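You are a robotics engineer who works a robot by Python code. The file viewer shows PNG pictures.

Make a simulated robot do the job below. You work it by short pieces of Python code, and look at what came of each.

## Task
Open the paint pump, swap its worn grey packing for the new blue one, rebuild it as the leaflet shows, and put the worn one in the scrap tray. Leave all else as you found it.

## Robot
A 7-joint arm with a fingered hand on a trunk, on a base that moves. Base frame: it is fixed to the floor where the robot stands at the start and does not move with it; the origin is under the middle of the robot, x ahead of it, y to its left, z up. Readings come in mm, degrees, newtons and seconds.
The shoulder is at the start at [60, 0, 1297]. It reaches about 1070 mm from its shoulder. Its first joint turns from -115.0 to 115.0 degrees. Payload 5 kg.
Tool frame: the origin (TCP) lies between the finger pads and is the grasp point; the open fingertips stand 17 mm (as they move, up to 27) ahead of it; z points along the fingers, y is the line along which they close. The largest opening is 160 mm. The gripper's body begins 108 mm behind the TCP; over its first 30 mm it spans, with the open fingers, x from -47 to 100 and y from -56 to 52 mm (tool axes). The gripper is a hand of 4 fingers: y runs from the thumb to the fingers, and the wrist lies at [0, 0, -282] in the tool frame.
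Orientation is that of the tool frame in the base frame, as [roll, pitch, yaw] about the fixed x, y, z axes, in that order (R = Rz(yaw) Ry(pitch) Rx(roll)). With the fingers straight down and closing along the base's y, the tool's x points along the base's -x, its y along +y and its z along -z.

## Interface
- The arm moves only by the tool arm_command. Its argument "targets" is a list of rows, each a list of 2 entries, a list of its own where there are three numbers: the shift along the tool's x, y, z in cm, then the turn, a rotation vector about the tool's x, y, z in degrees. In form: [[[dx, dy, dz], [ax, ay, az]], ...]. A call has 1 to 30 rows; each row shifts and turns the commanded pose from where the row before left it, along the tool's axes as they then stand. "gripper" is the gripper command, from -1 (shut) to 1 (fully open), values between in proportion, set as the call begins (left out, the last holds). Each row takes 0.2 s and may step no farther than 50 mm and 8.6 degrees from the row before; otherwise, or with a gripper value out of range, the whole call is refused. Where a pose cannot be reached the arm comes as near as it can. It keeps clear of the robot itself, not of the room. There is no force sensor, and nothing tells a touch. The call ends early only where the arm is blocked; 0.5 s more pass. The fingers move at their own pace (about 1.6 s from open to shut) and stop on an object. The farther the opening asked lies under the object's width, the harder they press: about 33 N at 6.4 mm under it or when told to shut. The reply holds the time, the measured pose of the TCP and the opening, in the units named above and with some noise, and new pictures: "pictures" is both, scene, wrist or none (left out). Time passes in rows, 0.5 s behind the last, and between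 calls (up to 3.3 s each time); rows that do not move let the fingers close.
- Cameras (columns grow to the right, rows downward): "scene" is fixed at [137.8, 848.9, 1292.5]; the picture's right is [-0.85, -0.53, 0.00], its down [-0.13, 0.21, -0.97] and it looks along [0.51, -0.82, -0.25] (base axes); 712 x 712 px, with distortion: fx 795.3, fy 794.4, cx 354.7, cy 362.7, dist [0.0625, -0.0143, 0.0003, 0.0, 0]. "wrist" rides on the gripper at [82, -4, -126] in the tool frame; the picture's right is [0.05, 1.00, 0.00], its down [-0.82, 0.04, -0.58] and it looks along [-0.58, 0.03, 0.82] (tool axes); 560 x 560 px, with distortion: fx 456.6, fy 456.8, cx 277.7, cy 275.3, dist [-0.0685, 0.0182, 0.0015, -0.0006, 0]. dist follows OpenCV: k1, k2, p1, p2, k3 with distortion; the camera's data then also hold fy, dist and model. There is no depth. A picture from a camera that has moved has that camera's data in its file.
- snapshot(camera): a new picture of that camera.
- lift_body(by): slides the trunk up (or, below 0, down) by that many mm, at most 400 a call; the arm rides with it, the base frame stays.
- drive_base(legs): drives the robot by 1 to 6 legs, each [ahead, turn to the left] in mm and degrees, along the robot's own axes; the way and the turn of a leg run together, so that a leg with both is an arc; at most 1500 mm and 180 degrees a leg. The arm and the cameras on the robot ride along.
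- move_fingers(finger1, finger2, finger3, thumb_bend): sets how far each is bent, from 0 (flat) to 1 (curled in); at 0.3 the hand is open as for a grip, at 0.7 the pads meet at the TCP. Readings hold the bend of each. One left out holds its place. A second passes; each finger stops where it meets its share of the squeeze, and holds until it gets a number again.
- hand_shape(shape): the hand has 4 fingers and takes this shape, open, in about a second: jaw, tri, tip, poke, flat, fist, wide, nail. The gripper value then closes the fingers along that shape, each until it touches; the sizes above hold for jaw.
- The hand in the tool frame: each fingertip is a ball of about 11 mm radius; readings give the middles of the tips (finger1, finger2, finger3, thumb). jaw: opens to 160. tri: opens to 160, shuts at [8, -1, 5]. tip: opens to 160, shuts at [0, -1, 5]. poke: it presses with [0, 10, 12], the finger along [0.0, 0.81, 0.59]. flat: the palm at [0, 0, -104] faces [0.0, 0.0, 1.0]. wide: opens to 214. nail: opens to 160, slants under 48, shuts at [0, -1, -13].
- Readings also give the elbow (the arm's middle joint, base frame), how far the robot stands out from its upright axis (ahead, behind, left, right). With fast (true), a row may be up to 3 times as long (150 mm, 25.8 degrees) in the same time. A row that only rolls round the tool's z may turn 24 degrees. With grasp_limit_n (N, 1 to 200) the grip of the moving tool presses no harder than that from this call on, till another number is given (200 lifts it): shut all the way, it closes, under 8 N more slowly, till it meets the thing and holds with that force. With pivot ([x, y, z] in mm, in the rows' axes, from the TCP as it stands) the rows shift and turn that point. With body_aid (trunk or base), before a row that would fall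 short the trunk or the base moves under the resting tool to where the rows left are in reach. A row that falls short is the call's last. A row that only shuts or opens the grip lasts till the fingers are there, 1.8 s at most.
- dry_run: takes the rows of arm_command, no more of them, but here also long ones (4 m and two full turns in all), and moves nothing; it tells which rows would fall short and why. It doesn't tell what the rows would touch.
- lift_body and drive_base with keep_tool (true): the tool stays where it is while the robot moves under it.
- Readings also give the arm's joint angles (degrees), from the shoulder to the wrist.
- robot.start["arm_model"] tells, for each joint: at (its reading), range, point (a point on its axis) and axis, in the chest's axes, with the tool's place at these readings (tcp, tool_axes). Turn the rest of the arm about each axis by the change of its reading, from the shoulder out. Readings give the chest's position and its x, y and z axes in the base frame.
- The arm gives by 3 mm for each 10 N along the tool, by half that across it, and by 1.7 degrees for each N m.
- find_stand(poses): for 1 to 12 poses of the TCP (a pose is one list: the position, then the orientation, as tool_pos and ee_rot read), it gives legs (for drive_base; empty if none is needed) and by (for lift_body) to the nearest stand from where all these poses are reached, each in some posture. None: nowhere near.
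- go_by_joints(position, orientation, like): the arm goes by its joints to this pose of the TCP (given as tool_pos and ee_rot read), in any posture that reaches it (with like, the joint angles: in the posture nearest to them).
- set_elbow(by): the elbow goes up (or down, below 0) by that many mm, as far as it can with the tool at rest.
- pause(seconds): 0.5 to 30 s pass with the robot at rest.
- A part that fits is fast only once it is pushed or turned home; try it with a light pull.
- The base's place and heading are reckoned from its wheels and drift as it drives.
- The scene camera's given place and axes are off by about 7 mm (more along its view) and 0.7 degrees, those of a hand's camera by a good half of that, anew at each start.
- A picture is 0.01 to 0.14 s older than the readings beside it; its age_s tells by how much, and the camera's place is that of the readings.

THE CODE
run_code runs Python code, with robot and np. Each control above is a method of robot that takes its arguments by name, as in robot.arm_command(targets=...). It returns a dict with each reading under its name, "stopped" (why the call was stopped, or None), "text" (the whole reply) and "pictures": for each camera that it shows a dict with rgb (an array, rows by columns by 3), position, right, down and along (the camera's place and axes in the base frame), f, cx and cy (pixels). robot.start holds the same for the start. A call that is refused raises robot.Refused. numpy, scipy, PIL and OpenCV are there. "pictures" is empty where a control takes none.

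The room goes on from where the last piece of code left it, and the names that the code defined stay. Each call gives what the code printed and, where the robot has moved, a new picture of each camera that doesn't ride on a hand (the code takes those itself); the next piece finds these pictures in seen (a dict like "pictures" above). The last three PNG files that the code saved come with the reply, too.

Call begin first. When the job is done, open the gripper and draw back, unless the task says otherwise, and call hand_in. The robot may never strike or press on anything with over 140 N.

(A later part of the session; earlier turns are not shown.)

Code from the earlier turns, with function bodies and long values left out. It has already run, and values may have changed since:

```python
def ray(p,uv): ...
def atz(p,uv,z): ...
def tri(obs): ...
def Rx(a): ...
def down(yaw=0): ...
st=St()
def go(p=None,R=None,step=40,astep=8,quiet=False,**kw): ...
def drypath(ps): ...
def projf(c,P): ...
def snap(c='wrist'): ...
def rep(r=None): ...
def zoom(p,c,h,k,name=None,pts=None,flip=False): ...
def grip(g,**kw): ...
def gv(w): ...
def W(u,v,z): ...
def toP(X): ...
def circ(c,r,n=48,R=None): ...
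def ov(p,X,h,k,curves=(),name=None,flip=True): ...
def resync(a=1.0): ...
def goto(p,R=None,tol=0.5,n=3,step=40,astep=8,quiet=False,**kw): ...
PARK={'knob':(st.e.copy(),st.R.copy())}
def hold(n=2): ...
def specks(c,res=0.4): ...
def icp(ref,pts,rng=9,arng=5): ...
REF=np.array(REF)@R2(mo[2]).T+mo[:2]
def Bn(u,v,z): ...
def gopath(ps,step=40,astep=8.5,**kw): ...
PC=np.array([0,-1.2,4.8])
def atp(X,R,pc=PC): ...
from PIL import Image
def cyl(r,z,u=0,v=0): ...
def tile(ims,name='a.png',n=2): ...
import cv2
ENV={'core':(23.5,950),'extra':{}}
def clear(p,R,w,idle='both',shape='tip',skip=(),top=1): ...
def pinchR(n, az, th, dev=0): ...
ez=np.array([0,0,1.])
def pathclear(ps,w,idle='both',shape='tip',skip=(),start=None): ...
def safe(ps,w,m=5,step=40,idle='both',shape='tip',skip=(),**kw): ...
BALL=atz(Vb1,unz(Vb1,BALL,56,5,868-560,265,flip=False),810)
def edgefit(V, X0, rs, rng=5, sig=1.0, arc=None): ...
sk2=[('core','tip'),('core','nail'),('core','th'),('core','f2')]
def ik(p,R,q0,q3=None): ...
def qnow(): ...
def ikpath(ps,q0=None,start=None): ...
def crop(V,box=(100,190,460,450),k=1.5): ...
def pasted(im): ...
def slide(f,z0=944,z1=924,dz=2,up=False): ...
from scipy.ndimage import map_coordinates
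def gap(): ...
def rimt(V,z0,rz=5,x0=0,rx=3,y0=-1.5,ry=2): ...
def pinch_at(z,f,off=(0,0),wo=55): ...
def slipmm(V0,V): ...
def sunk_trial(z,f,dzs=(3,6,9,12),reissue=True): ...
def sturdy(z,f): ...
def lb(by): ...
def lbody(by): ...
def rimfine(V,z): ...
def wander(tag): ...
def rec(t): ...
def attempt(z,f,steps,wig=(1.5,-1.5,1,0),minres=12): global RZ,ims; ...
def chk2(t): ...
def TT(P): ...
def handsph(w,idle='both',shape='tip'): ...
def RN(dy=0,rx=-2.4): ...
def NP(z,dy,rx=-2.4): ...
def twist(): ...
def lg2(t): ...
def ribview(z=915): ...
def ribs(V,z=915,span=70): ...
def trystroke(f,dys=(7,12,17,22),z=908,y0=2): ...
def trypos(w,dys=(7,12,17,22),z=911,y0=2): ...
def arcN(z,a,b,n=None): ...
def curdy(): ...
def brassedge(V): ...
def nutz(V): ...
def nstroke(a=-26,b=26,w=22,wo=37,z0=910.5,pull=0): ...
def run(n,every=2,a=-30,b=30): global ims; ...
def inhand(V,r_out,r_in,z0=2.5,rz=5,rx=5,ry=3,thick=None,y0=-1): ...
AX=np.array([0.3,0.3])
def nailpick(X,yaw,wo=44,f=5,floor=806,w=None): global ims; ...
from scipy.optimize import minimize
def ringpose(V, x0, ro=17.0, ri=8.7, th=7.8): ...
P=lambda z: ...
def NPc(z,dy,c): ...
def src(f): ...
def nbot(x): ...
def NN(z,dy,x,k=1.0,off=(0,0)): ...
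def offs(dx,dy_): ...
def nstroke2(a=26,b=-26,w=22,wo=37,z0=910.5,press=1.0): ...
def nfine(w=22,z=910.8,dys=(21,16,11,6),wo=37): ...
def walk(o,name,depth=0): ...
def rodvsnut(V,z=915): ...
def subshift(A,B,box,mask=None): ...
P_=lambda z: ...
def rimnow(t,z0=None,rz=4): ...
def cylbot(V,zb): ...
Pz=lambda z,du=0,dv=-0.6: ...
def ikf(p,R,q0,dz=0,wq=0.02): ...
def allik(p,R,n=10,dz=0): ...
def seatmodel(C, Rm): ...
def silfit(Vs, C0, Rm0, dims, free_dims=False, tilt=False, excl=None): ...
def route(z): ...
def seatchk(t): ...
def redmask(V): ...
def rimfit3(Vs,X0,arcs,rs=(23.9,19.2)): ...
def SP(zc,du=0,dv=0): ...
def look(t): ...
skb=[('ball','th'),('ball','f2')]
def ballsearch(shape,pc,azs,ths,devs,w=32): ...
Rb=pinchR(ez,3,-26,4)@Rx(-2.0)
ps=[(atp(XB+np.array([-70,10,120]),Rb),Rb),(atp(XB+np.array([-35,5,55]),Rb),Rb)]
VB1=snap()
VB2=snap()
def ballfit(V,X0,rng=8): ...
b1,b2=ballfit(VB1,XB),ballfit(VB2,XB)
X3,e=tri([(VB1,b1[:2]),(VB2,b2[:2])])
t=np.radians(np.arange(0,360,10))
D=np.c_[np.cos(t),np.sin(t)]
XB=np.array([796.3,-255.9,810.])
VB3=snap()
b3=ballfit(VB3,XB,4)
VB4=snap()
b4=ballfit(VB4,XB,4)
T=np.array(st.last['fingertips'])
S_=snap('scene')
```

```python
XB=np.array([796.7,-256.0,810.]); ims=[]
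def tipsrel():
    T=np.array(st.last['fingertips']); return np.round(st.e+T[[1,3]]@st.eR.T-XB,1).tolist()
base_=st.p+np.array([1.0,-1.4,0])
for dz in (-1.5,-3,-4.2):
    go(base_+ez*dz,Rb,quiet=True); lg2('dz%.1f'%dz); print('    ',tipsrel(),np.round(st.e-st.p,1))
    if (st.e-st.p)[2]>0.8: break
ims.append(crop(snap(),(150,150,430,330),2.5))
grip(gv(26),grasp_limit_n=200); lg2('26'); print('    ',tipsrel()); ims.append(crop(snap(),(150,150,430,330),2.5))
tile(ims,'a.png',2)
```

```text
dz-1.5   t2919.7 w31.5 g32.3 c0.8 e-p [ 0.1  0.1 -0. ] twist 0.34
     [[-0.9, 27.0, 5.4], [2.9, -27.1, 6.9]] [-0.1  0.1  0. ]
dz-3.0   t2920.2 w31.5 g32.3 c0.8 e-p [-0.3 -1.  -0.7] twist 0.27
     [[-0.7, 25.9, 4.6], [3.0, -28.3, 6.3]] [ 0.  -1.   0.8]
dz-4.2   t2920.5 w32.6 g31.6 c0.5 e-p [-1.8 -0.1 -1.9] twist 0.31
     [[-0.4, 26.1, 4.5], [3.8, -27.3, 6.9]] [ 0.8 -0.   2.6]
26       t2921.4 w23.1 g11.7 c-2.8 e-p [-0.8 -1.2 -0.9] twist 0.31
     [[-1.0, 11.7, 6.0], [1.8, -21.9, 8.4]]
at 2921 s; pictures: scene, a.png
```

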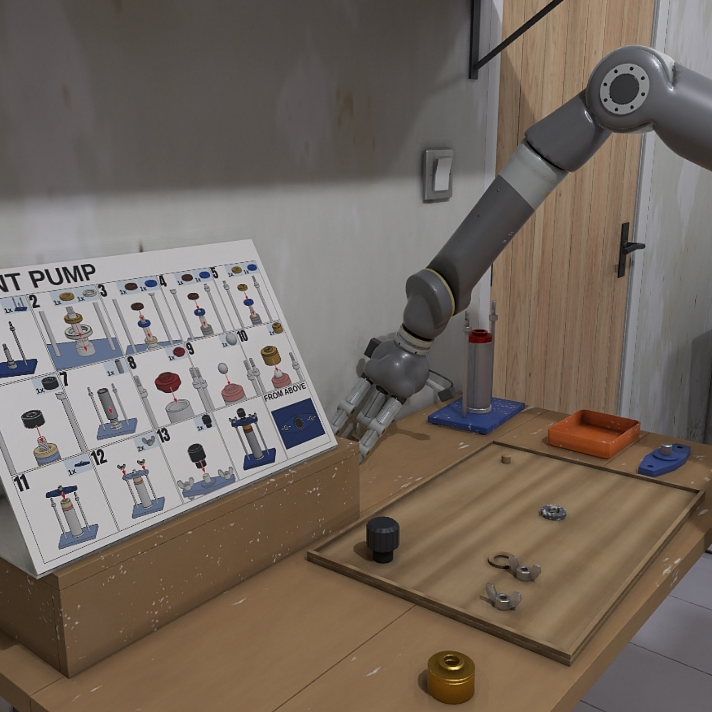

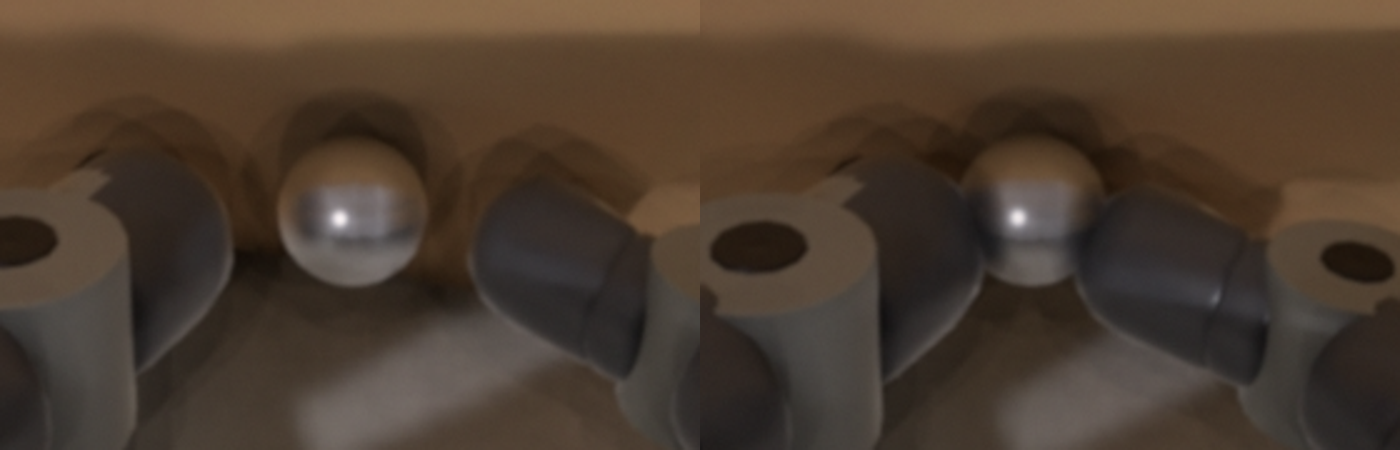

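```python
ims=[crop(snap(),(150,150,430,330),2.5)]
hold(3); lg2('hold'); print('    ',tipsrel(),np.round(st.e-st.p,1), st.last['fingertips']); V=snap(); ims.append(crop(V,(150,150,430,330),2.5))
b=ballfit(V,XB,10); print(atz(V,b[:2],810)-XB)
tile(ims,'a.png',2)
```

```text
hold     t2922.5 w25.5 g24.2 c0.9 e-p [-0.9  0.  -1.5] twist 0.33
     [[-0.6, 22.9, 4.3], [2.1, -23.2, 6.9]] [0.2 0.  1.7] [[30.1, 124.7, -15.2], [-0.2, 23.0, 6.2], [-30.6, 124.8, -15.3], [0.1, -23.2, 3.3]]
[-0.54 -0.9   0.  ]
at 2923 s; pictures: scene, a.png
```

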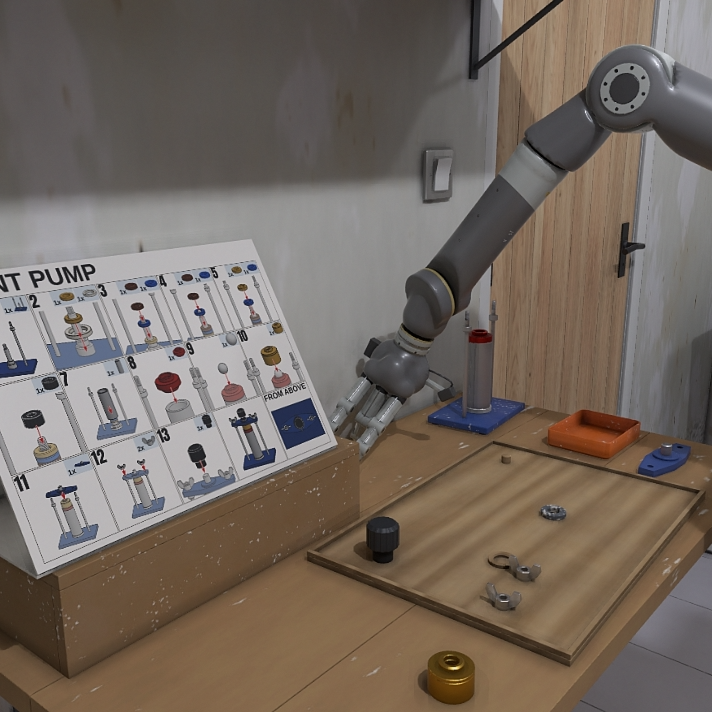

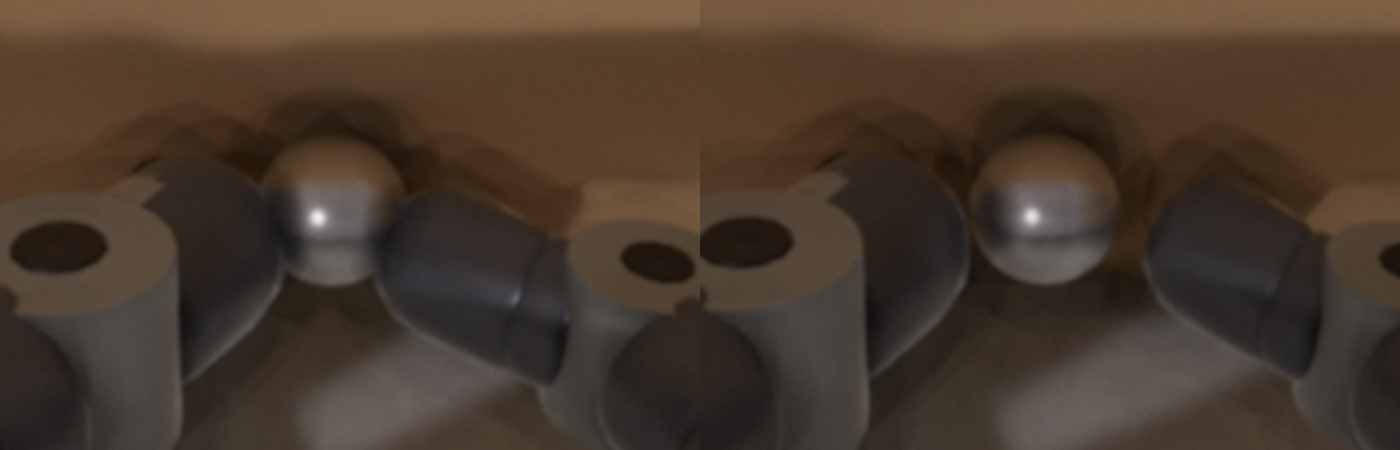

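```python
ims=[]
go(st.p+np.array([-0.6,-0.5,0.8]),Rb,quiet=True); print(tipsrel(),np.round(st.e-st.p,1))
grip(-1,grasp_limit_n=6); lg2('shut'); print('    ',tipsrel(),st.last['fingertips']); ims.append(crop(snap(),(150,150,430,330),2.5))
hold(2); lg2('hold'); print('    ',tipsrel(),st.last['fingertips']); ims.append(crop(snap(),(150,150,430,330),2.5))
go(st.p+np.array([-2,0,8]),Rb,step=4,quiet=True); lg2('up'); print('    ',tipsrel(),st.last['fingertips']); ims.append(crop(snap(),(150,150,430,330),2.5))
hold(4); lg2('hold'); print('    ',tipsrel(),st.last['fingertips']); ims.append(crop(snap(),(150,150,430,330),2.5))
tile(ims,'a.png',2)
```

```text
[[-0.7, 24.4, 4.6], [2.5, -23.9, 5.9]] [0.8 2.  1.3]
shut     t2924.2 w16.0 g16.0 c-2.0 e-p [-0.6 -2.3 -0.6] twist 0.26
     [[-1.1, 13.0, 4.5], [2.3, -24.8, 6.5]] [[29.6, 122.0, -11.9], [0.4, 16.0, 5.5], [-29.6, 117.7, -9.6], [-0.3, -22.0, 4.0]]
hold     t2925.1 w15.4 g16.0 c-2.0 e-p [-0.8 -0.2 -1.2] twist 0.26
     [[-1.4, 15.2, 5.3], [2.0, -22.6, 6.7]] [[29.9, 107.7, -2.4], [0.4, 16.0, 5.5], [-29.5, 101.8, 2.0], [-0.3, -22.0, 4.0]]
up       t2926.2 w14.6 g16.0 c-2.0 e-p [-0.1  0.8  1.7] twist 0.33
     [[-2.9, 16.2, 10.3], [0.6, -21.7, 11.9]] [[30.0, 102.2, 0.9], [0.4, 16.0, 5.5], [-30.6, 103.5, 1.2], [-0.3, -22.0, 4.0]]
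hold     t2927.2 w14.5 g16.0 c-2.0 e-p [-0.2  0.9  1.7] twist 0.26
     [[-2.8, 16.3, 10.4], [0.6, -21.6, 12.0]] [[29.8, 110.5, -2.9], [0.4, 16.0, 5.5], [-30.5, 114.4, -6.4], [-0.3, -22.0, 4.0]]
at 2927 s; pictures: scene, a.png
```

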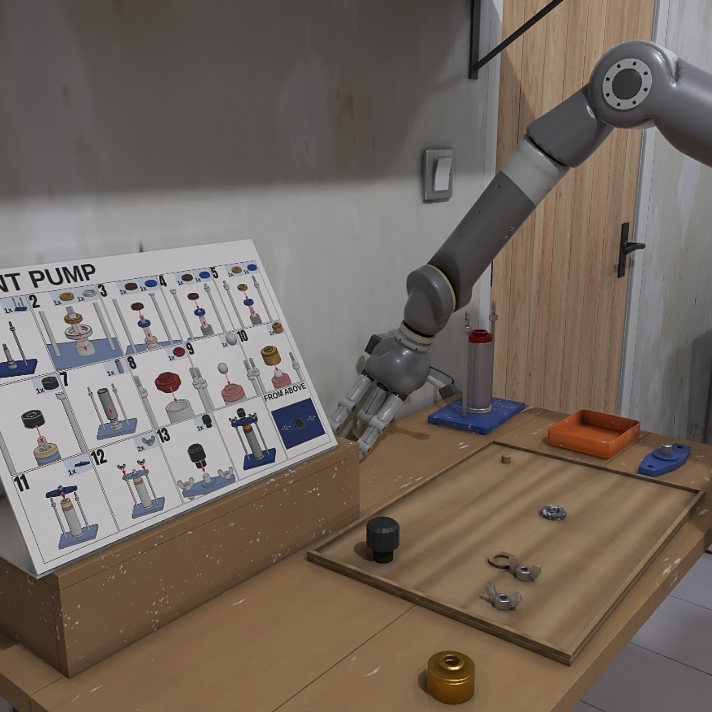

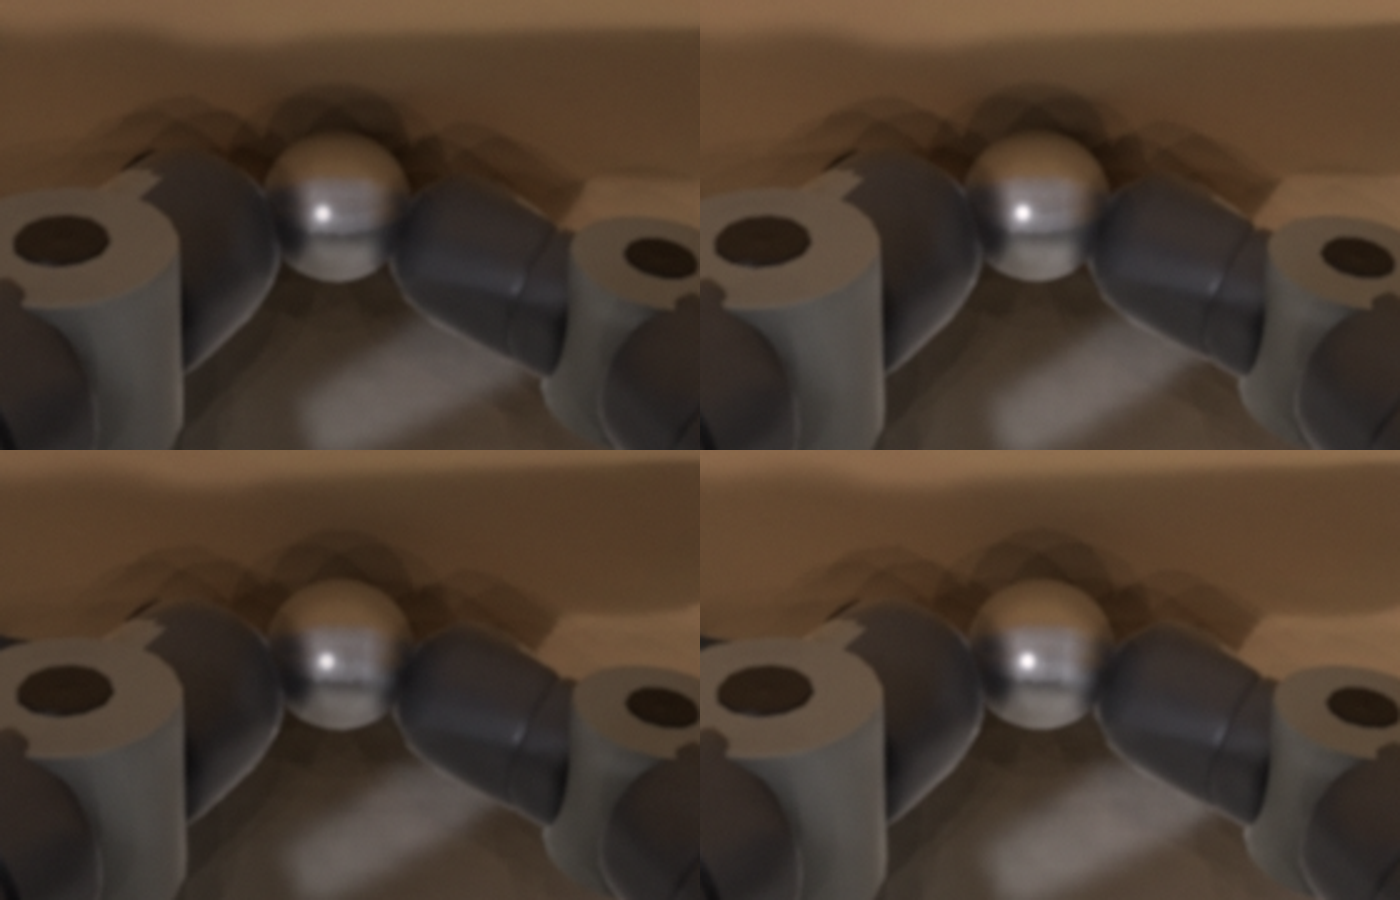

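```python
ENV['extra'].pop('ball',None); ims=[]
go(st.p+np.array([-40,0,12]),Rb,step=8,quiet=True); lg2('away'); V=snap(); ims.append(crop(V,(150,150,430,330),2.5))
Xb0=st.e+st.eR@np.array([2.4,-2.5,9.7]); b=ballfit(V,Xb0,3); o_,d_=ray(V,b[:2]); dist=V['f']*10.25/b[2]
bt=st.eR.T@(o_+d_/np.linalg.norm(d_)*dist-st.e); print('ball in tool',bt,b, 'prior px',projf(V,Xb0[None]))
tt=(Xb0-o_)@d_/(d_@d_); bt=st.eR.T@(o_+d_*tt-st.e); print(bt)
o=[]
for az in (25,30,35,40,45,50):
    for th in (-26,-13,0):
        R=pinchR(ez,az,th)@Rx(-1.5); p=atp(W(*AX,973),R,bt)
        c=min(clear(p+ez*l,R,16,skip=sk2) for l in (0,20,40,60)); q,e=ik(p,R,qnow()); o.append((az,th,c,q.round().astype(int).tolist(),round(e,1)))
[print(r) for r in o]
tile(ims,'a.png',1)
```

```text
away     t2928.9 w14.5 g16.0 c-2.0 e-p [0.9 1.  0.4] twist 0.30
ball in tool [ 3.79 -1.37 10.6 ] [285.58 230.95  29.81] prior px [[282.05 235.62]]
[ 3.86 -1.37 10.47]
(25, -26, (-6.2, 'rodR', 'th'), [33, 39, 15, 91, 9, 47, -172], np.float64(1.8))
(25, -13, (4.1, 'rodR', 'th'), [19, 42, 2, 81, -2, 61, -164], np.float64(0.0))
(25, 0, (5.4, 'rodL', 'f2_hub'), [15, 48, 2, 69, -21, 78, -157], np.float64(0.0))
(30, -26, (-1.8, 'rodR', 'th'), [38, 42, 22, 89, 1, 49, -172], np.float64(2.6))
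(30, -13, (7.5, 'rodR', 'th_hub'), [19, 43, 2, 80, -3, 63, -170], np.float64(0.0))
(30, 0, (7.9, 'rodL', 'f2_hub'), [15, 48, 2, 69, -21, 78, -162], np.float64(0.0))
(35, -26, (2.3, 'rodR', 'th_hub'), [43, 44, 30, 87, -8, 52, -172], np.float64(3.4))
(35, -13, (11.6, 'rodR', 'th_hub'), [23, 43, 8, 79, -8, 65, -172], np.float64(0.9))
(35, 0, (10.6, 'rodL', 'f2_hub'), [15, 48, 2, 68, -21, 79, -167], np.float64(0.0))
(40, -26, (6.9, 'rodR', 'th_hub'), [47, 48, 38, 84, -17, 56, -172], np.float64(4.1))
(40, -13, (16.0, 'rodR', 'th_hub'), [29, 45, 18, 77, -17, 66, -172], np.float64(2.2))
(40, 0, (13.6, 'rodL', 'f2_hub'), [15, 48, 2, 68, -22, 79, -172], np.float64(0.0))
(45, -26, (10.3, 'rodR', 'th_hub'), [51, 52, 46, 82, -28, 60, -172], np.float64(5.2))
(45, -13, (19.8, 'rodR', 'th_hub'), [35, 48, 27, 76, -27, 68, -172], np.float64(3.8))
(45, 0, (16.9, 'rodL', 'f2_hub'), [20, 49, 12, 68, -30, 79, -172], np.float64(1.8))
(50, -26, (14.3, 'rodR', 'th_hub'), [55, 58, 54, 80, -40, 66, -172], np.float64(7.0))
(50, -13, (22.8, 'rodR', 'th_hub'), [40, 51, 37, 75, -37, 71, -172], np.float64(5.7))
(50, 0, (20.3, 'rodL', 'f2_hub'), [25, 50, 22, 69, -39, 80, -172], np.float64(4.0))
at 2929 s; pictures: scene, a.png
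```

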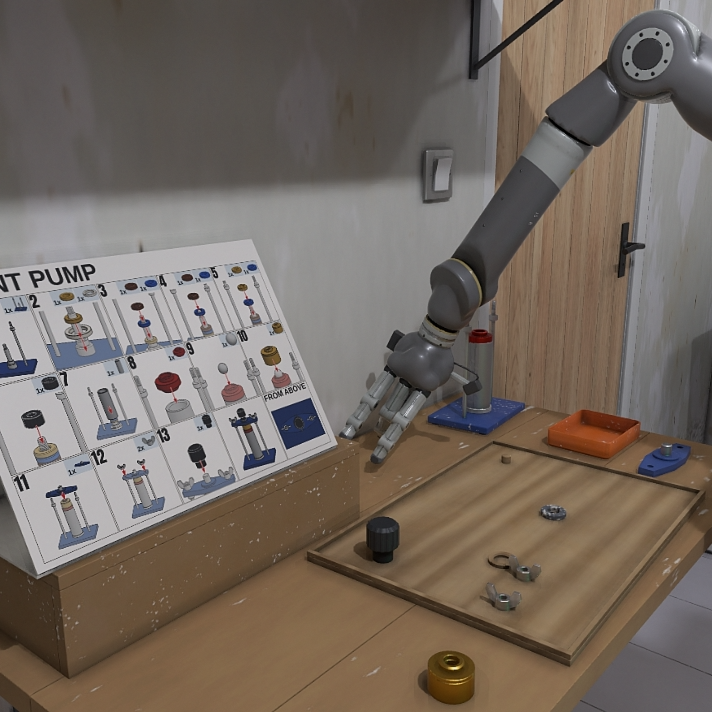

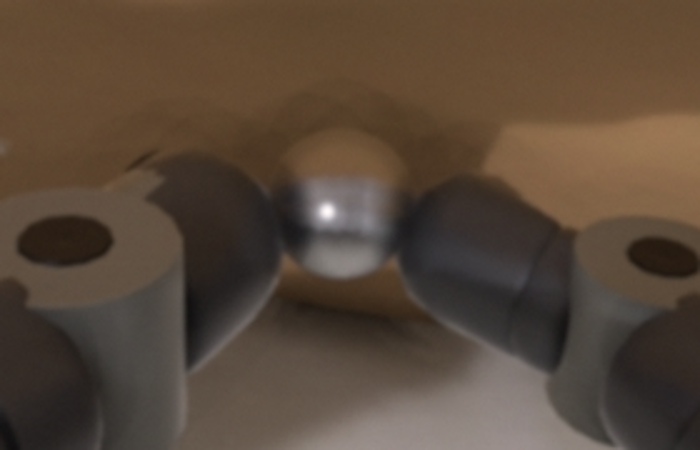

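```python
def ballpx():
    V=snap(); b=ballfit(V,st.e+st.eR@bt,2.5); print('ball px',np.round(b,2),'gap %.1f'%gap(),'t',st.last['time'],np.array(st.last['fingertips'])[[1,3]].tolist()); return V,b
V0_,b=ballpx()
for i in range(3):
    hold(10); V,b=ballpx(); print(subshift(V0_,V,(262,205,310,255)))
```

```text
ball px [285.75 230.91  29.87] gap 16.0 t 2928.9 [[0.4, 16.0, 5.5], [-0.3, -22.0, 4.0]]
ball px [285.79 230.9   29.88] gap 16.0 t 2930.9 [[0.4, 16.0, 5.5], [-0.3, -22.0, 4.0]]
(array([-0.02, -0.04]), np.float64(1.0))
ball px [285.73 230.98  29.92] gap 16.0 t 2933.0 [[0.4, 16.0, 5.5], [-0.3, -22.0, 4.0]]
(array([-0.02, -0.03]), np.float64(1.0))
ball px [285.73 230.98  29.88] gap 16.0 t 2935.1 [[0.4, 16.0, 5.5], [-0.3, -22.0, 4.0]]
(array([-0.02, -0.04]), np.float64(1.0))
at 2935 s; pictures: scene
```

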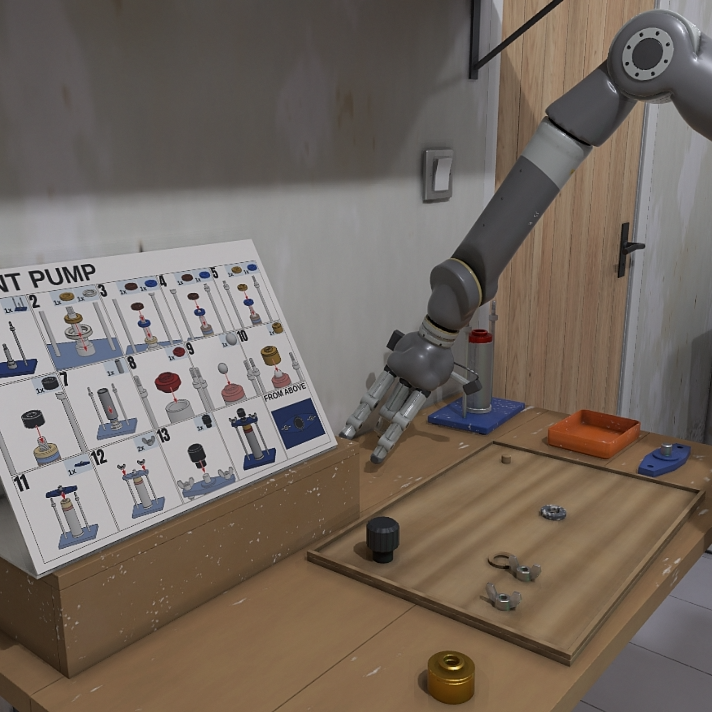

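```python
Rc=pinchR(ez,32,-4)@Rx(-1.5); Rm_=pinchR(ez,10,-10)@Rx(-1.5)
BP=lambda z,du=0,dv=0:(atp(W(AX[0]+du,AX[1]+dv,z),Rc,bt),Rc)
ps=[(atp(Bn(-40,220,880),Rm_,bt),Rm_),(atp(Bn(-70,170,1040),Rm_,bt),Rm_),BP(1040),BP(990)]
print(pathclear(ps+[BP(973)],16,skip=sk2)); assert drypath(ps+[BP(973)])
gopath(ps[:1],step=12,astep=4); ballpx(); assert gap()>14
gopath(ps[1:2],step=15,astep=4); ballpx(); assert gap()>14
gopath(ps[2:3],step=12,astep=4); ballpx(); assert gap()>14
resync(0.8); goto(*BP(992),step=10,quiet=True); V,b=ballpx(); rep()
print(icp(REF,specks(V),4,3))
tile([Image.fromarray(V['rgb']),ov(V,W(0,0,972),100,3,[cyl(24,960,*AX),cyl(15,966.5,*AX),cyl(11,966.5,*AX)],flip=False)],'a.png',2)
```

```text
[(11.6, 'bench', 'idle+30_tip'), (68.8, 'rodL', 'th_hub'), (16.1, 'rodL', 'th_nail'), (12.6, 'rodL', 'f2_hub'), (10.4, 'rodL', 'f2_hub')]
every row is in reach

ball px [283.96 239.82  21.25] gap 16.6 t 2937.3 [[0.2, 17.6, 7.0], [0.3, -21.0, 4.2]]
ball px [286.21 230.79  29.23] gap 16.6 t 2940.2 [[0.2, 17.6, 7.0], [0.3, -21.0, 4.2]]
ball px [286.26 230.71  29.3 ] gap 16.6 t 2943.8 [[0.2, 17.6, 7.0], [0.3, -21.0, 4.2]]
ball px [285.98 229.92  30.18] gap 16.6 t 2945.2 [[0.2, 17.6, 7.0], [0.3, -21.0, 4.2]]
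t 2945.2 est [ 687.71 -476.4  1002.8 ] err [-0.38 -0.34  0.02] [ 0.2  -0.09  0.53] w 15.4 q [15.9, 45.1, 1.7, 71.4, -16.3, 75.9, -167.4] elbz 1422.1 
(array([-1.09,  1.11,  0.03]), 18)
at 2945 s; pictures: scene, a.png
```

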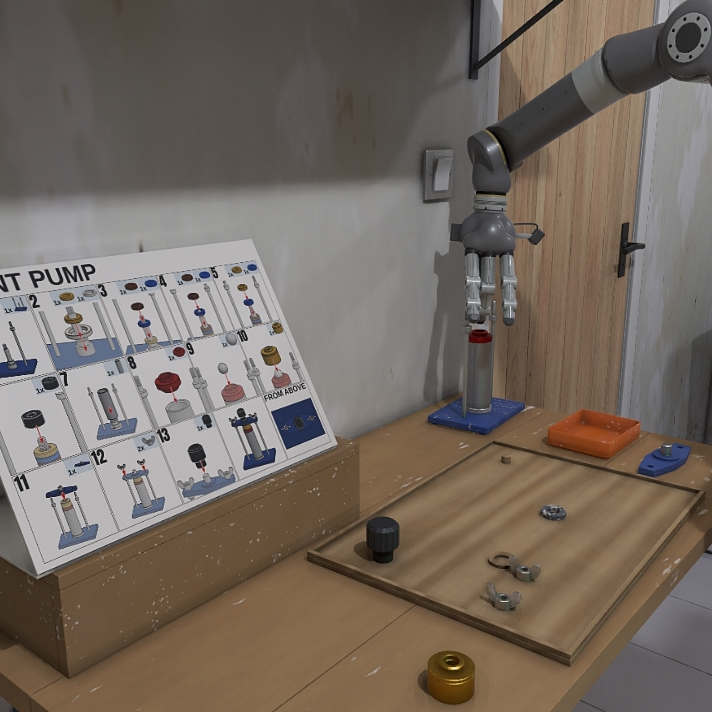

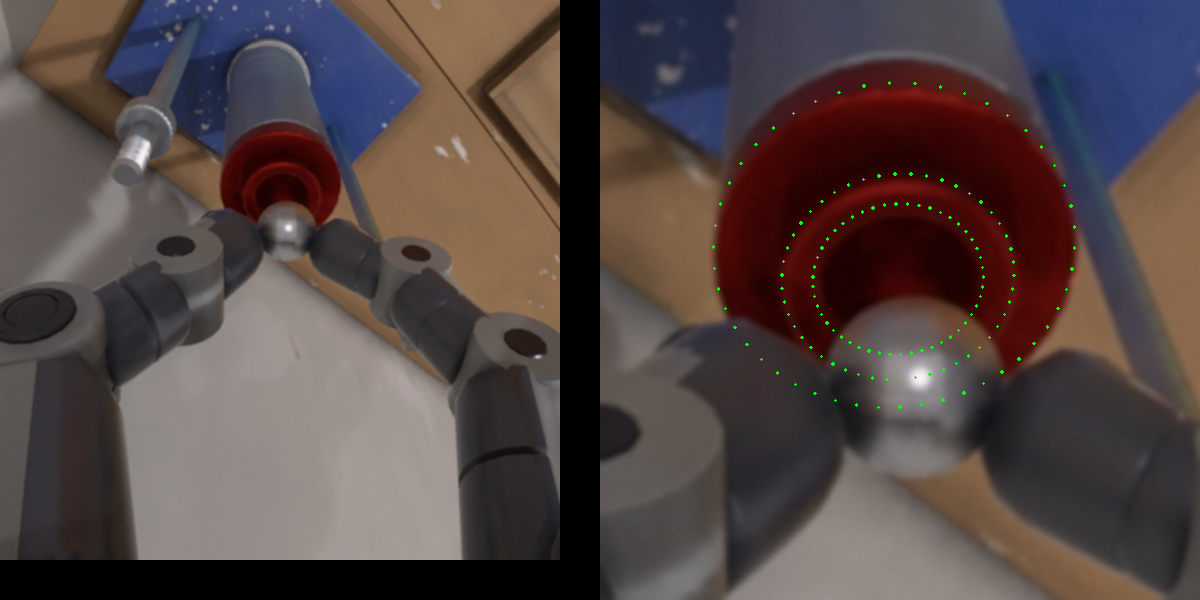

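```python
ims=[]
goto(*BP(979,0.4,0.2),step=6,quiet=True,tol=0.4); off=st.p-BP(979,0.4,0.2)[0]; ims.append(crop(snap(),(190,130,390,310),2.6))
for z in (976,974,972.5,971):
    go(BP(z,0.4,0.2)[0]+off,Rc,quiet=True); lg2('z%.1f'%z); print('    ball z',round((st.e+st.eR@bt)[2],1),np.round(toP(st.e+st.eR@bt)[:2],1)); ims.append(crop(snap(),(190,130,390,310),2.6))
    if (st.e-st.p)[2]>1.0 or abs(gap()-16.6)>1.2: break
tile(ims,'a.png',3)
```

```text
z976.0   t2947.9 w15.4 g16.6 c-0.7 e-p [-0.1  0.5 -0. ] twist 0.57
    ball z 976.1 [0.6 1. ]
z974.0   t2948.4 w15.4 g16.6 c-0.7 e-p [-0.2  0.2  0.5] twist 0.56
    ball z 973.5 [0.8 0.8]
z972.5   t2949.1 w15.4 g16.6 c-0.7 e-p [-0.1  0.2 -0.3] twist 0.55
    ball z 972.8 [0.7 0.7]
z971.0   t2949.5 w15.4 g16.6 c-0.7 e-p [-1.   0.7 -0.5] twist 0.62
    ball z 971.6 [1.2 1.6]
at 2950 s; pictures: scene, a.png
```

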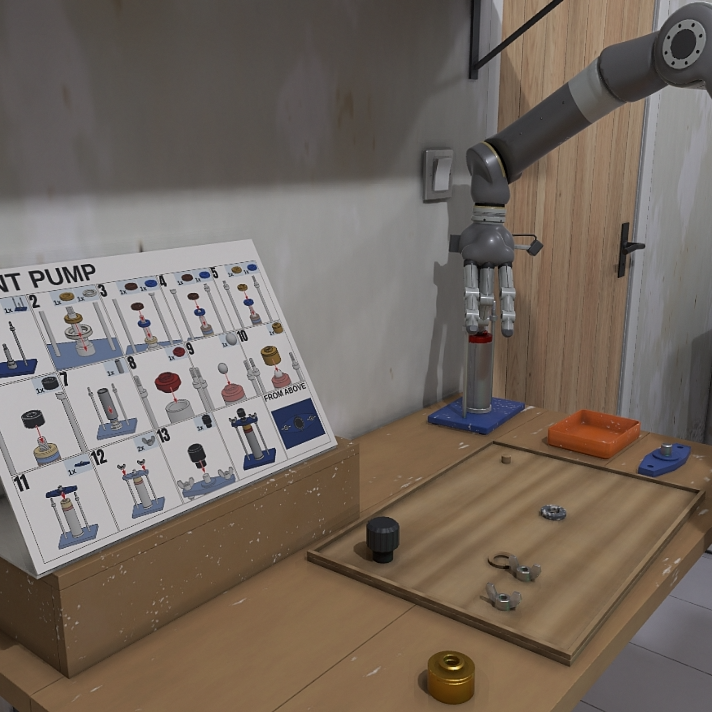

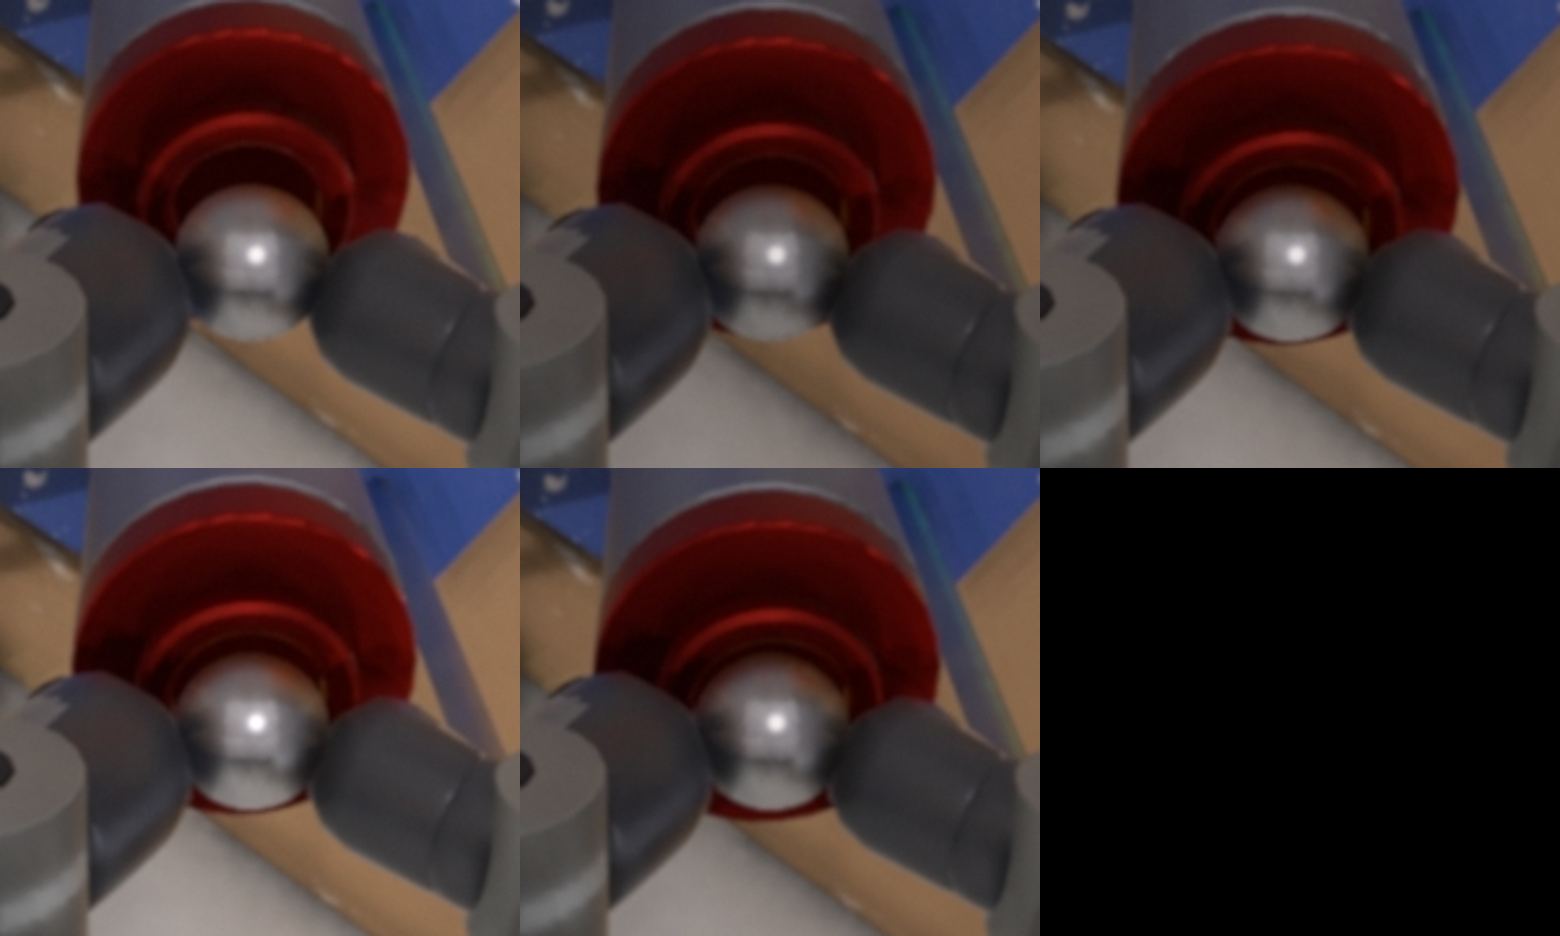

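```python
ims=[]
grip(gv(24)); hold(2); lg2('open'); ims.append(crop(snap(),(190,130,390,310),2.6))
go(st.p+ez*25,Rc,step=6,quiet=True); V=snap(); ims.append(crop(V,(190,100,390,280),2.6))
b=ballfit(V,W(*AX,969),3); print(toP(atz(V,b[:2],969)))
ENV['core']=(24,979)
go(st.p+ez*45,Rc,step=15,quiet=True)
S_=snap('scene'); ims.append(zoom(S_,projf(S_,W(0,0,960)[None])[0],26,9))
tile(ims,'a.png',3)
```

```text
open     t2951.7 w24.0 g23.7 c-0.0 e-p [-1.   0.7 -0.6] twist 0.62
[  1.43   1.14 969.  ]
at 2954 s; pictures: scene, a.png
```

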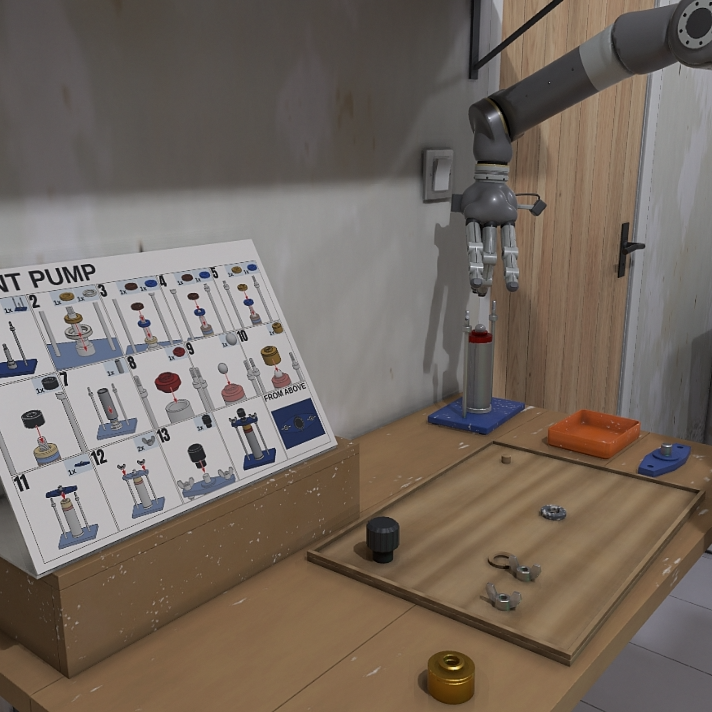

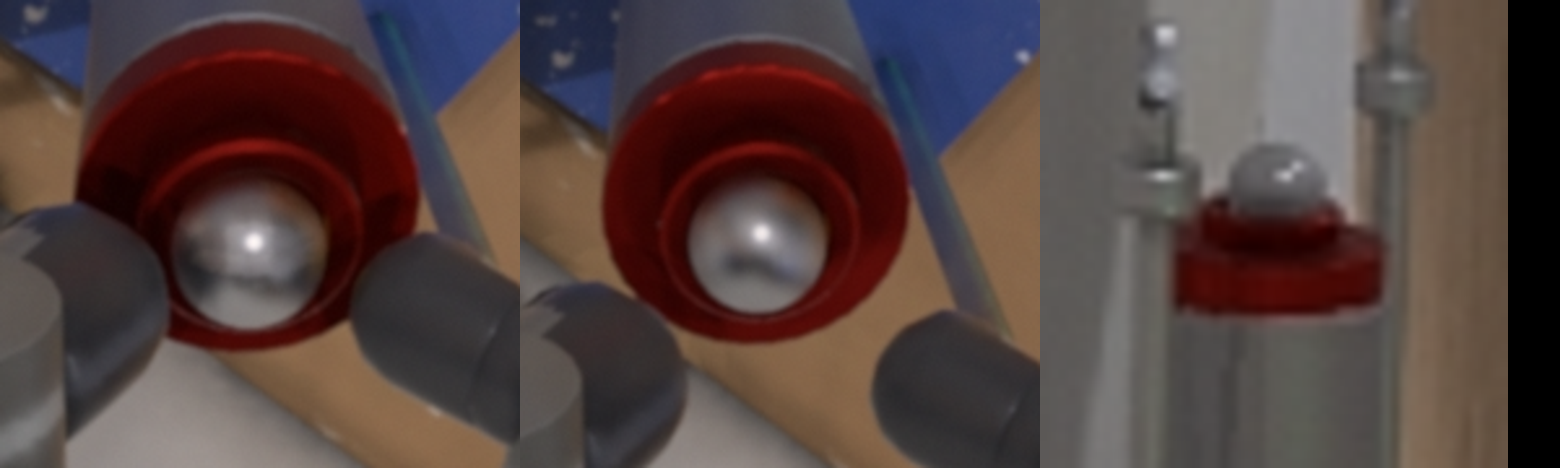

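```python
pk,Rk_=PARK['cage']; Xk=np.array([402.5,251.6,826.])
ps=[(Bn(-130,150,1050),down(10)@Rx(-2.4)),(np.array([430,150,980.]),Rk_),(atp(np.r_[Xk[:2],852],Rk_),Rk_)]
go(*ps[0],quiet=True); grip(gv(60),grasp_limit_n=200)
ikpath(ps[1:]); safe(ps[1:],60,m=6); goto(*ps[-1],quiet=True); V=snap(); VC1=V
Xf,s=edgefit(V,Xk,[(21.8,0)],rng=6); print(Xf,s)
tile([Image.fromarray(V['rgb']),ov(V,Xf,90,3,[circ(Xf,21.8),circ(Xf-ez*26,22),circ(Xf+ez*5,9)],flip=False)],'a.png',2)
```

```text
[-53.  30.   0. 102. -12.  54. -59.] err 0.0 q7 -127.0 -59.0
[-62.  48.   0.  90. -10.  46. -48.] err 0.0 q7 -59.0 -48.0
[(106.5, 'rodL', 'th_hub'), (14.7, 'cage', 'th_tip')]
every row is in reach

t 2960.7 est [396.8  251.87 857.86] err [-5.7  -0.73  1.01] [0.07 0.12 0.41] w 59.9 q [-57.2, 48.2, 6.9, 90.5, -17.7, 46.2, -43.0] elbz 1404.4 
trunk z 1177.9 -> 1176.4
LARGE ERR [-5.22 -1.22  0.29]
[401.5 252.5 826. ] 4.219875
at 2961 s; pictures: scene, a.png
```

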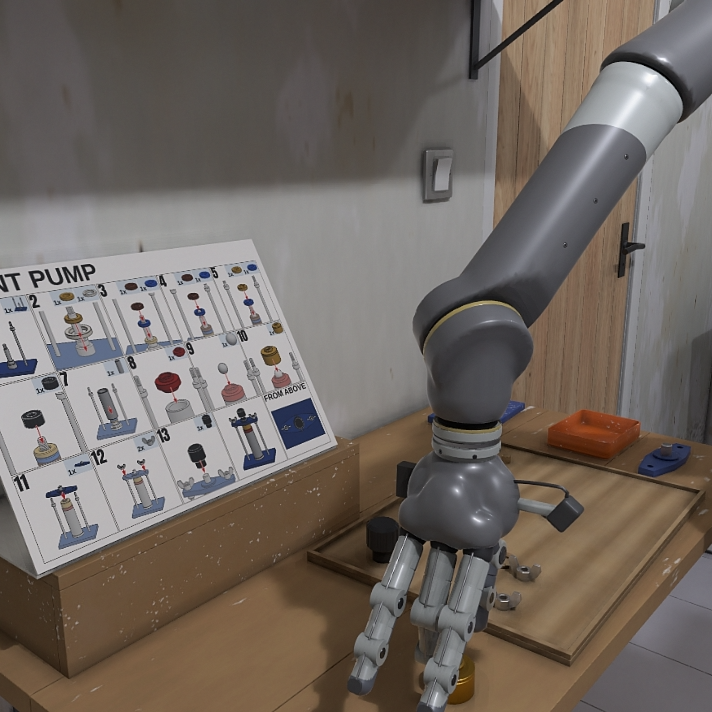

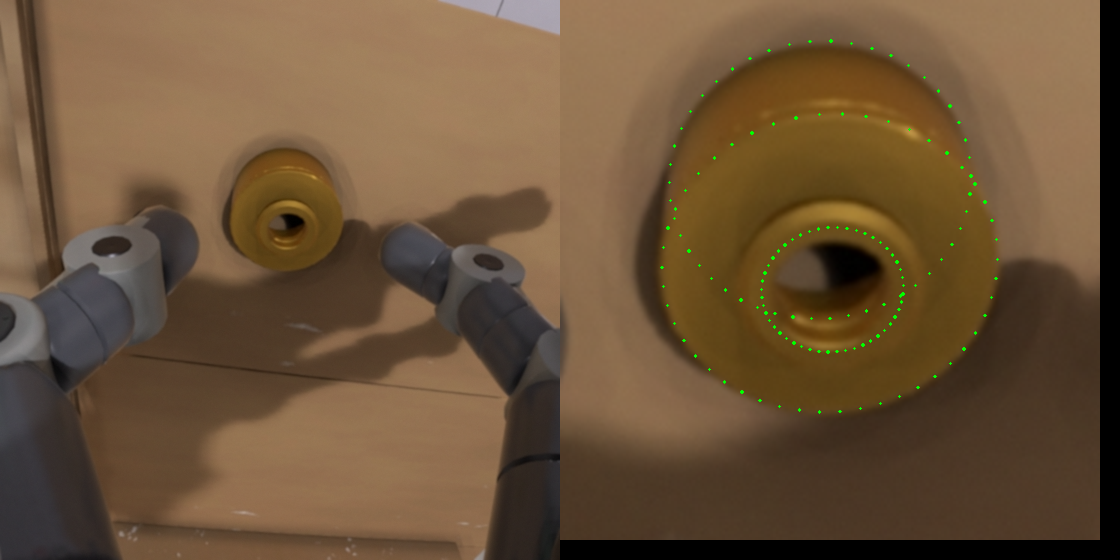

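```python
Xk=np.array([402.0,252.4,816.3]); resync(1.0); ims=[]
goto(atp(Xk+ez*25,Rk_),Rk_,step=10,quiet=True); V=snap(); print(edgefit(V,np.r_[Xk[:2],800],[(21.9,0)],rng=3,arc=(110,250)),edgefit(V,np.r_[Xk[:2],825],[(21.8,0)],rng=3,arc=(-80,80)))
goto(atp(Xk,Rk_),Rk_,step=8,quiet=True,tol=0.4); lg2('at'); print(st.e+st.eR@PC-Xk); V=snap(); VC2=V; ims.append(crop(V,(140,130,440,370),2))
print(edgefit(V,np.r_[Xk[:2],800],[(21.9,0)],rng=3,arc=(110,250)),edgefit(V,np.r_[Xk[:2],825],[(21.8,0)],rng=3,arc=(-70,70)))
grip(-1,grasp_limit_n=10); lg2('shut'); hold(2); lg2('hold'); print(st.last['fingertips']); ims.append(crop(snap(),(140,130,440,370),2)); zc0=st.e[2]
go(st.p+ez*8,Rk_,step=4,quiet=True); lg2('up'); ims.append(crop(snap(),(140,130,440,370),2)); hold(4); lg2('hold'); VC3=snap(); ims.append(crop(VC3,(140,130,440,370),2)); print(st.last['fingertips'])
tile(ims,'a.png',2)
```

```text
(array([401.2, 252.7, 800. ]), np.float32(5.547701)) (array([402.2, 252.7, 825. ]), np.float32(4.7075195))
at       t2965.3 w59.9 g61.9 c-0.3 e-p [-0.9 -0.   0.2] twist 0.55
[ 0.94 -0.01 -0.24]
(array([401.6, 252.9, 800. ]), np.float32(6.1931577)) (array([402.7, 252.9, 825. ]), np.float32(3.957615))
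shut     t2967.0 w38.4 g38.5 c-0.6 e-p [-0.5 -0.7  1.1] twist 0.52
hold     t2967.8 w37.5 g38.5 c-0.6 e-p [-0.4 -0.7  1.1] twist 0.51
[[30.4, 103.8, 1.9], [0.1, 28.6, 5.9], [-30.1, 96.0, 2.5], [-0.3, -31.9, 4.2]]
up       t2968.7 w37.8 g39.5 c-0.1 e-p [ 0.1 -0.3 -0.1] twist 0.47
hold     t2969.5 w37.8 g37.8 c-1.0 e-p [ 0.2 -0.3 -0. ] twist 0.47
[[30.4, 103.8, 1.9], [-0.2, 27.9, 7.0], [-30.3, 94.6, 4.2], [-0.3, -31.9, 4.2]]
at 2970 s; pictures: scene, a.png
```

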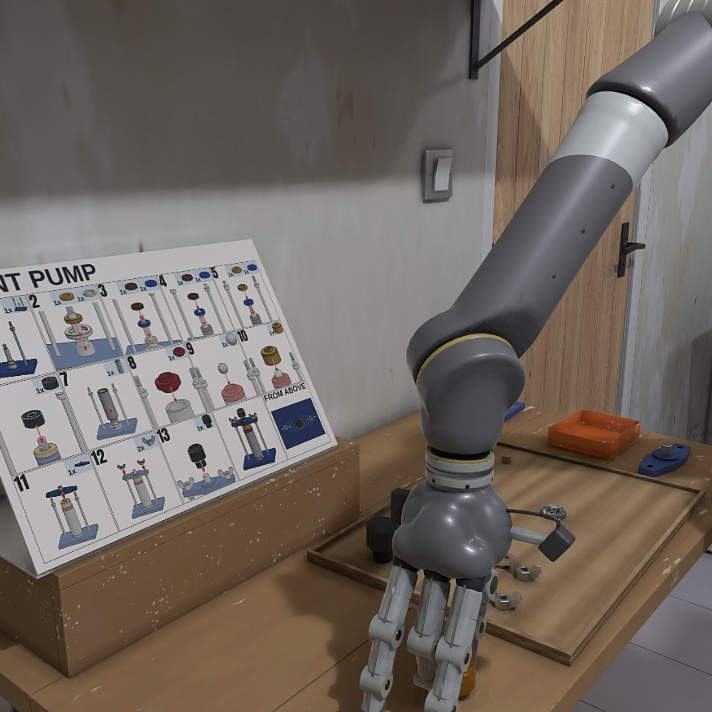

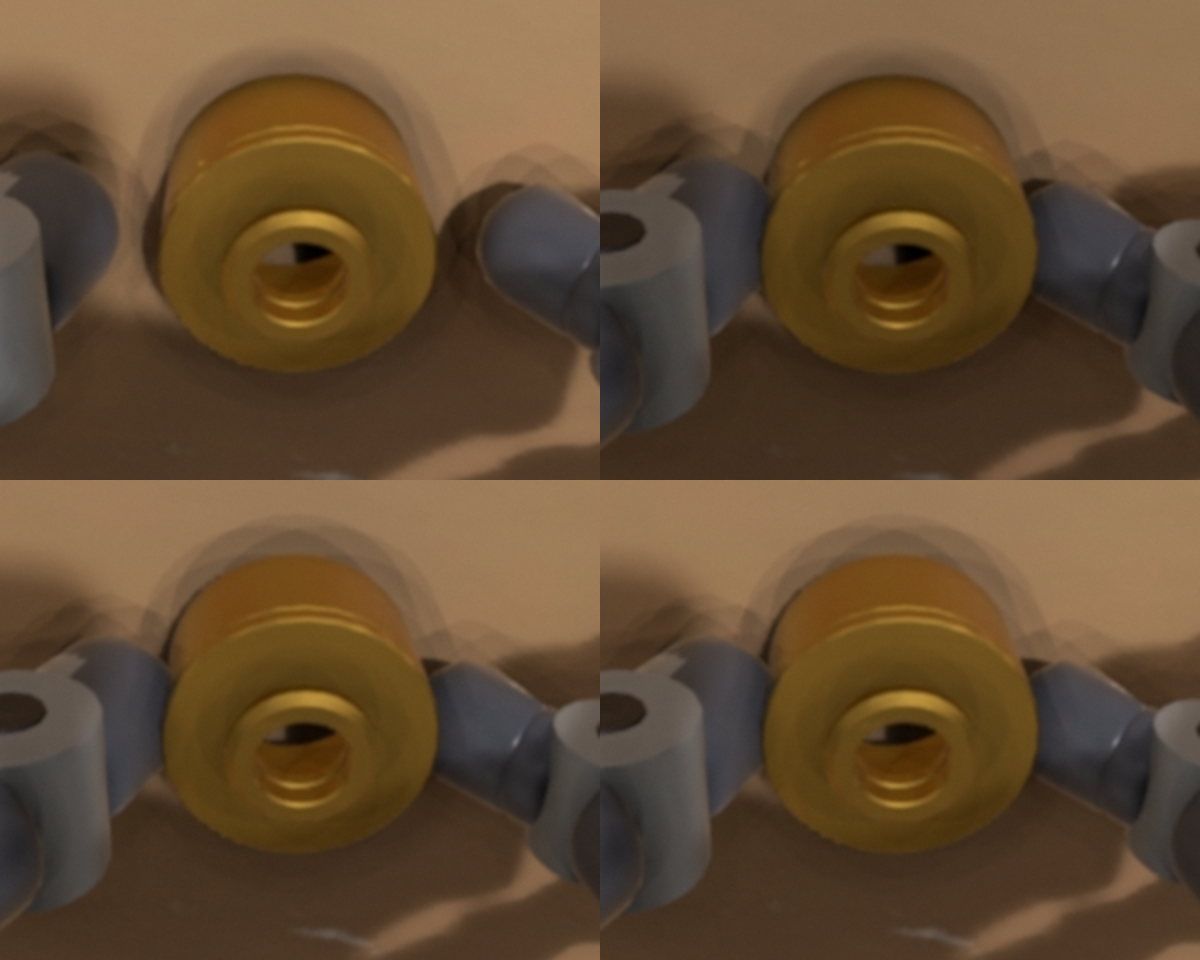

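```python
ENV['extra'].pop('cage',None); print(zc0)
ct=Rk_.T@np.array([0,0,800-zc0])+np.array([0.6,0.2,0]); print(ct)
Rg=down(32)@Rx(-2.4)
CP=lambda z,du=0,dv=0:(atp(W(AX[0]+du,AX[1]+dv,z),Rg,ct),Rg)
Rm_=down(15)@Rx(-2.4)
ps=[(st.p+ez*50,Rk_),(np.array([470,60,930.]),Rk_),(Bn(-140,170,1020),Rm_),(CP(1035,-50,30)[0],Rg),CP(1030),CP(990)]
print(pathclear(ps+[CP(960)],38,skip=sk2)); assert drypath(ps+[CP(960)])
def cagechk(t):
    V=snap(); print(t,subshift(VC3,V,(255,230,325,300)),'gap %.1f'%gap()); assert gap()>33; return V
gopath(ps[:2],step=16,astep=5); cagechk('a')
gopath(ps[2:3],step=18,astep=5); cagechk('b')
gopath(ps[3:5],step=14,astep=5); cagechk('c'); resync(0.9)
goto(*CP(988),step=10,quiet=True,tol=0.4); V=cagechk('d'); rep(); print(icp(REF,specks(V),4,3))
Cb=st.e+st.eR@ct
tile([Image.fromarray(V['rgb']),ov(V,W(0,0,980),110,3,[cyl(24,960,*AX),cyl(15,966.5,*AX),circ(Cb,22),circ(Cb+ez*25,21.8)],flip=False)],'a.png',2)
```

```text
820.0194717928086
[ 0.6  -0.64 20.  ]
[(8.2, 'bench', 'th_nail'), (51.0, 'nutR', 'th_nail'), (85.0, 'knob', 'idle-30_tip'), (43.2, 'rodL', 'th_tip'), (29.3, 'rodR', 'th_nail'), (14.8, 'rodL', 'f2_hub'), (10.4, 'rodL', 'f2_hub')]
every row is in reach

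a (array([ 0.06, -0.03]), np.float64(0.786)) gap 39.0
b (array([1.26, 0.19]), np.float64(0.33)) gap 39.0
c (array([0.79, 0.52]), np.float64(0.23)) gap 39.0
d (array([-0.26,  0.73]), np.float64(0.245)) gap 39.0
t 2985.1 est [ 685.98 -478.5  1007.69] err [-0.43 -0.39 -0.32] [ 0.16 -0.18  0.29] w 37.8 q [17.0, 45.5, 6.2, 69.8, -25.3, 78.8, -162.5] elbz 1419.7 
(array([-2.02,  0.78,  0.08]), 26)
at 2985 s; pictures: scene, a.png
```

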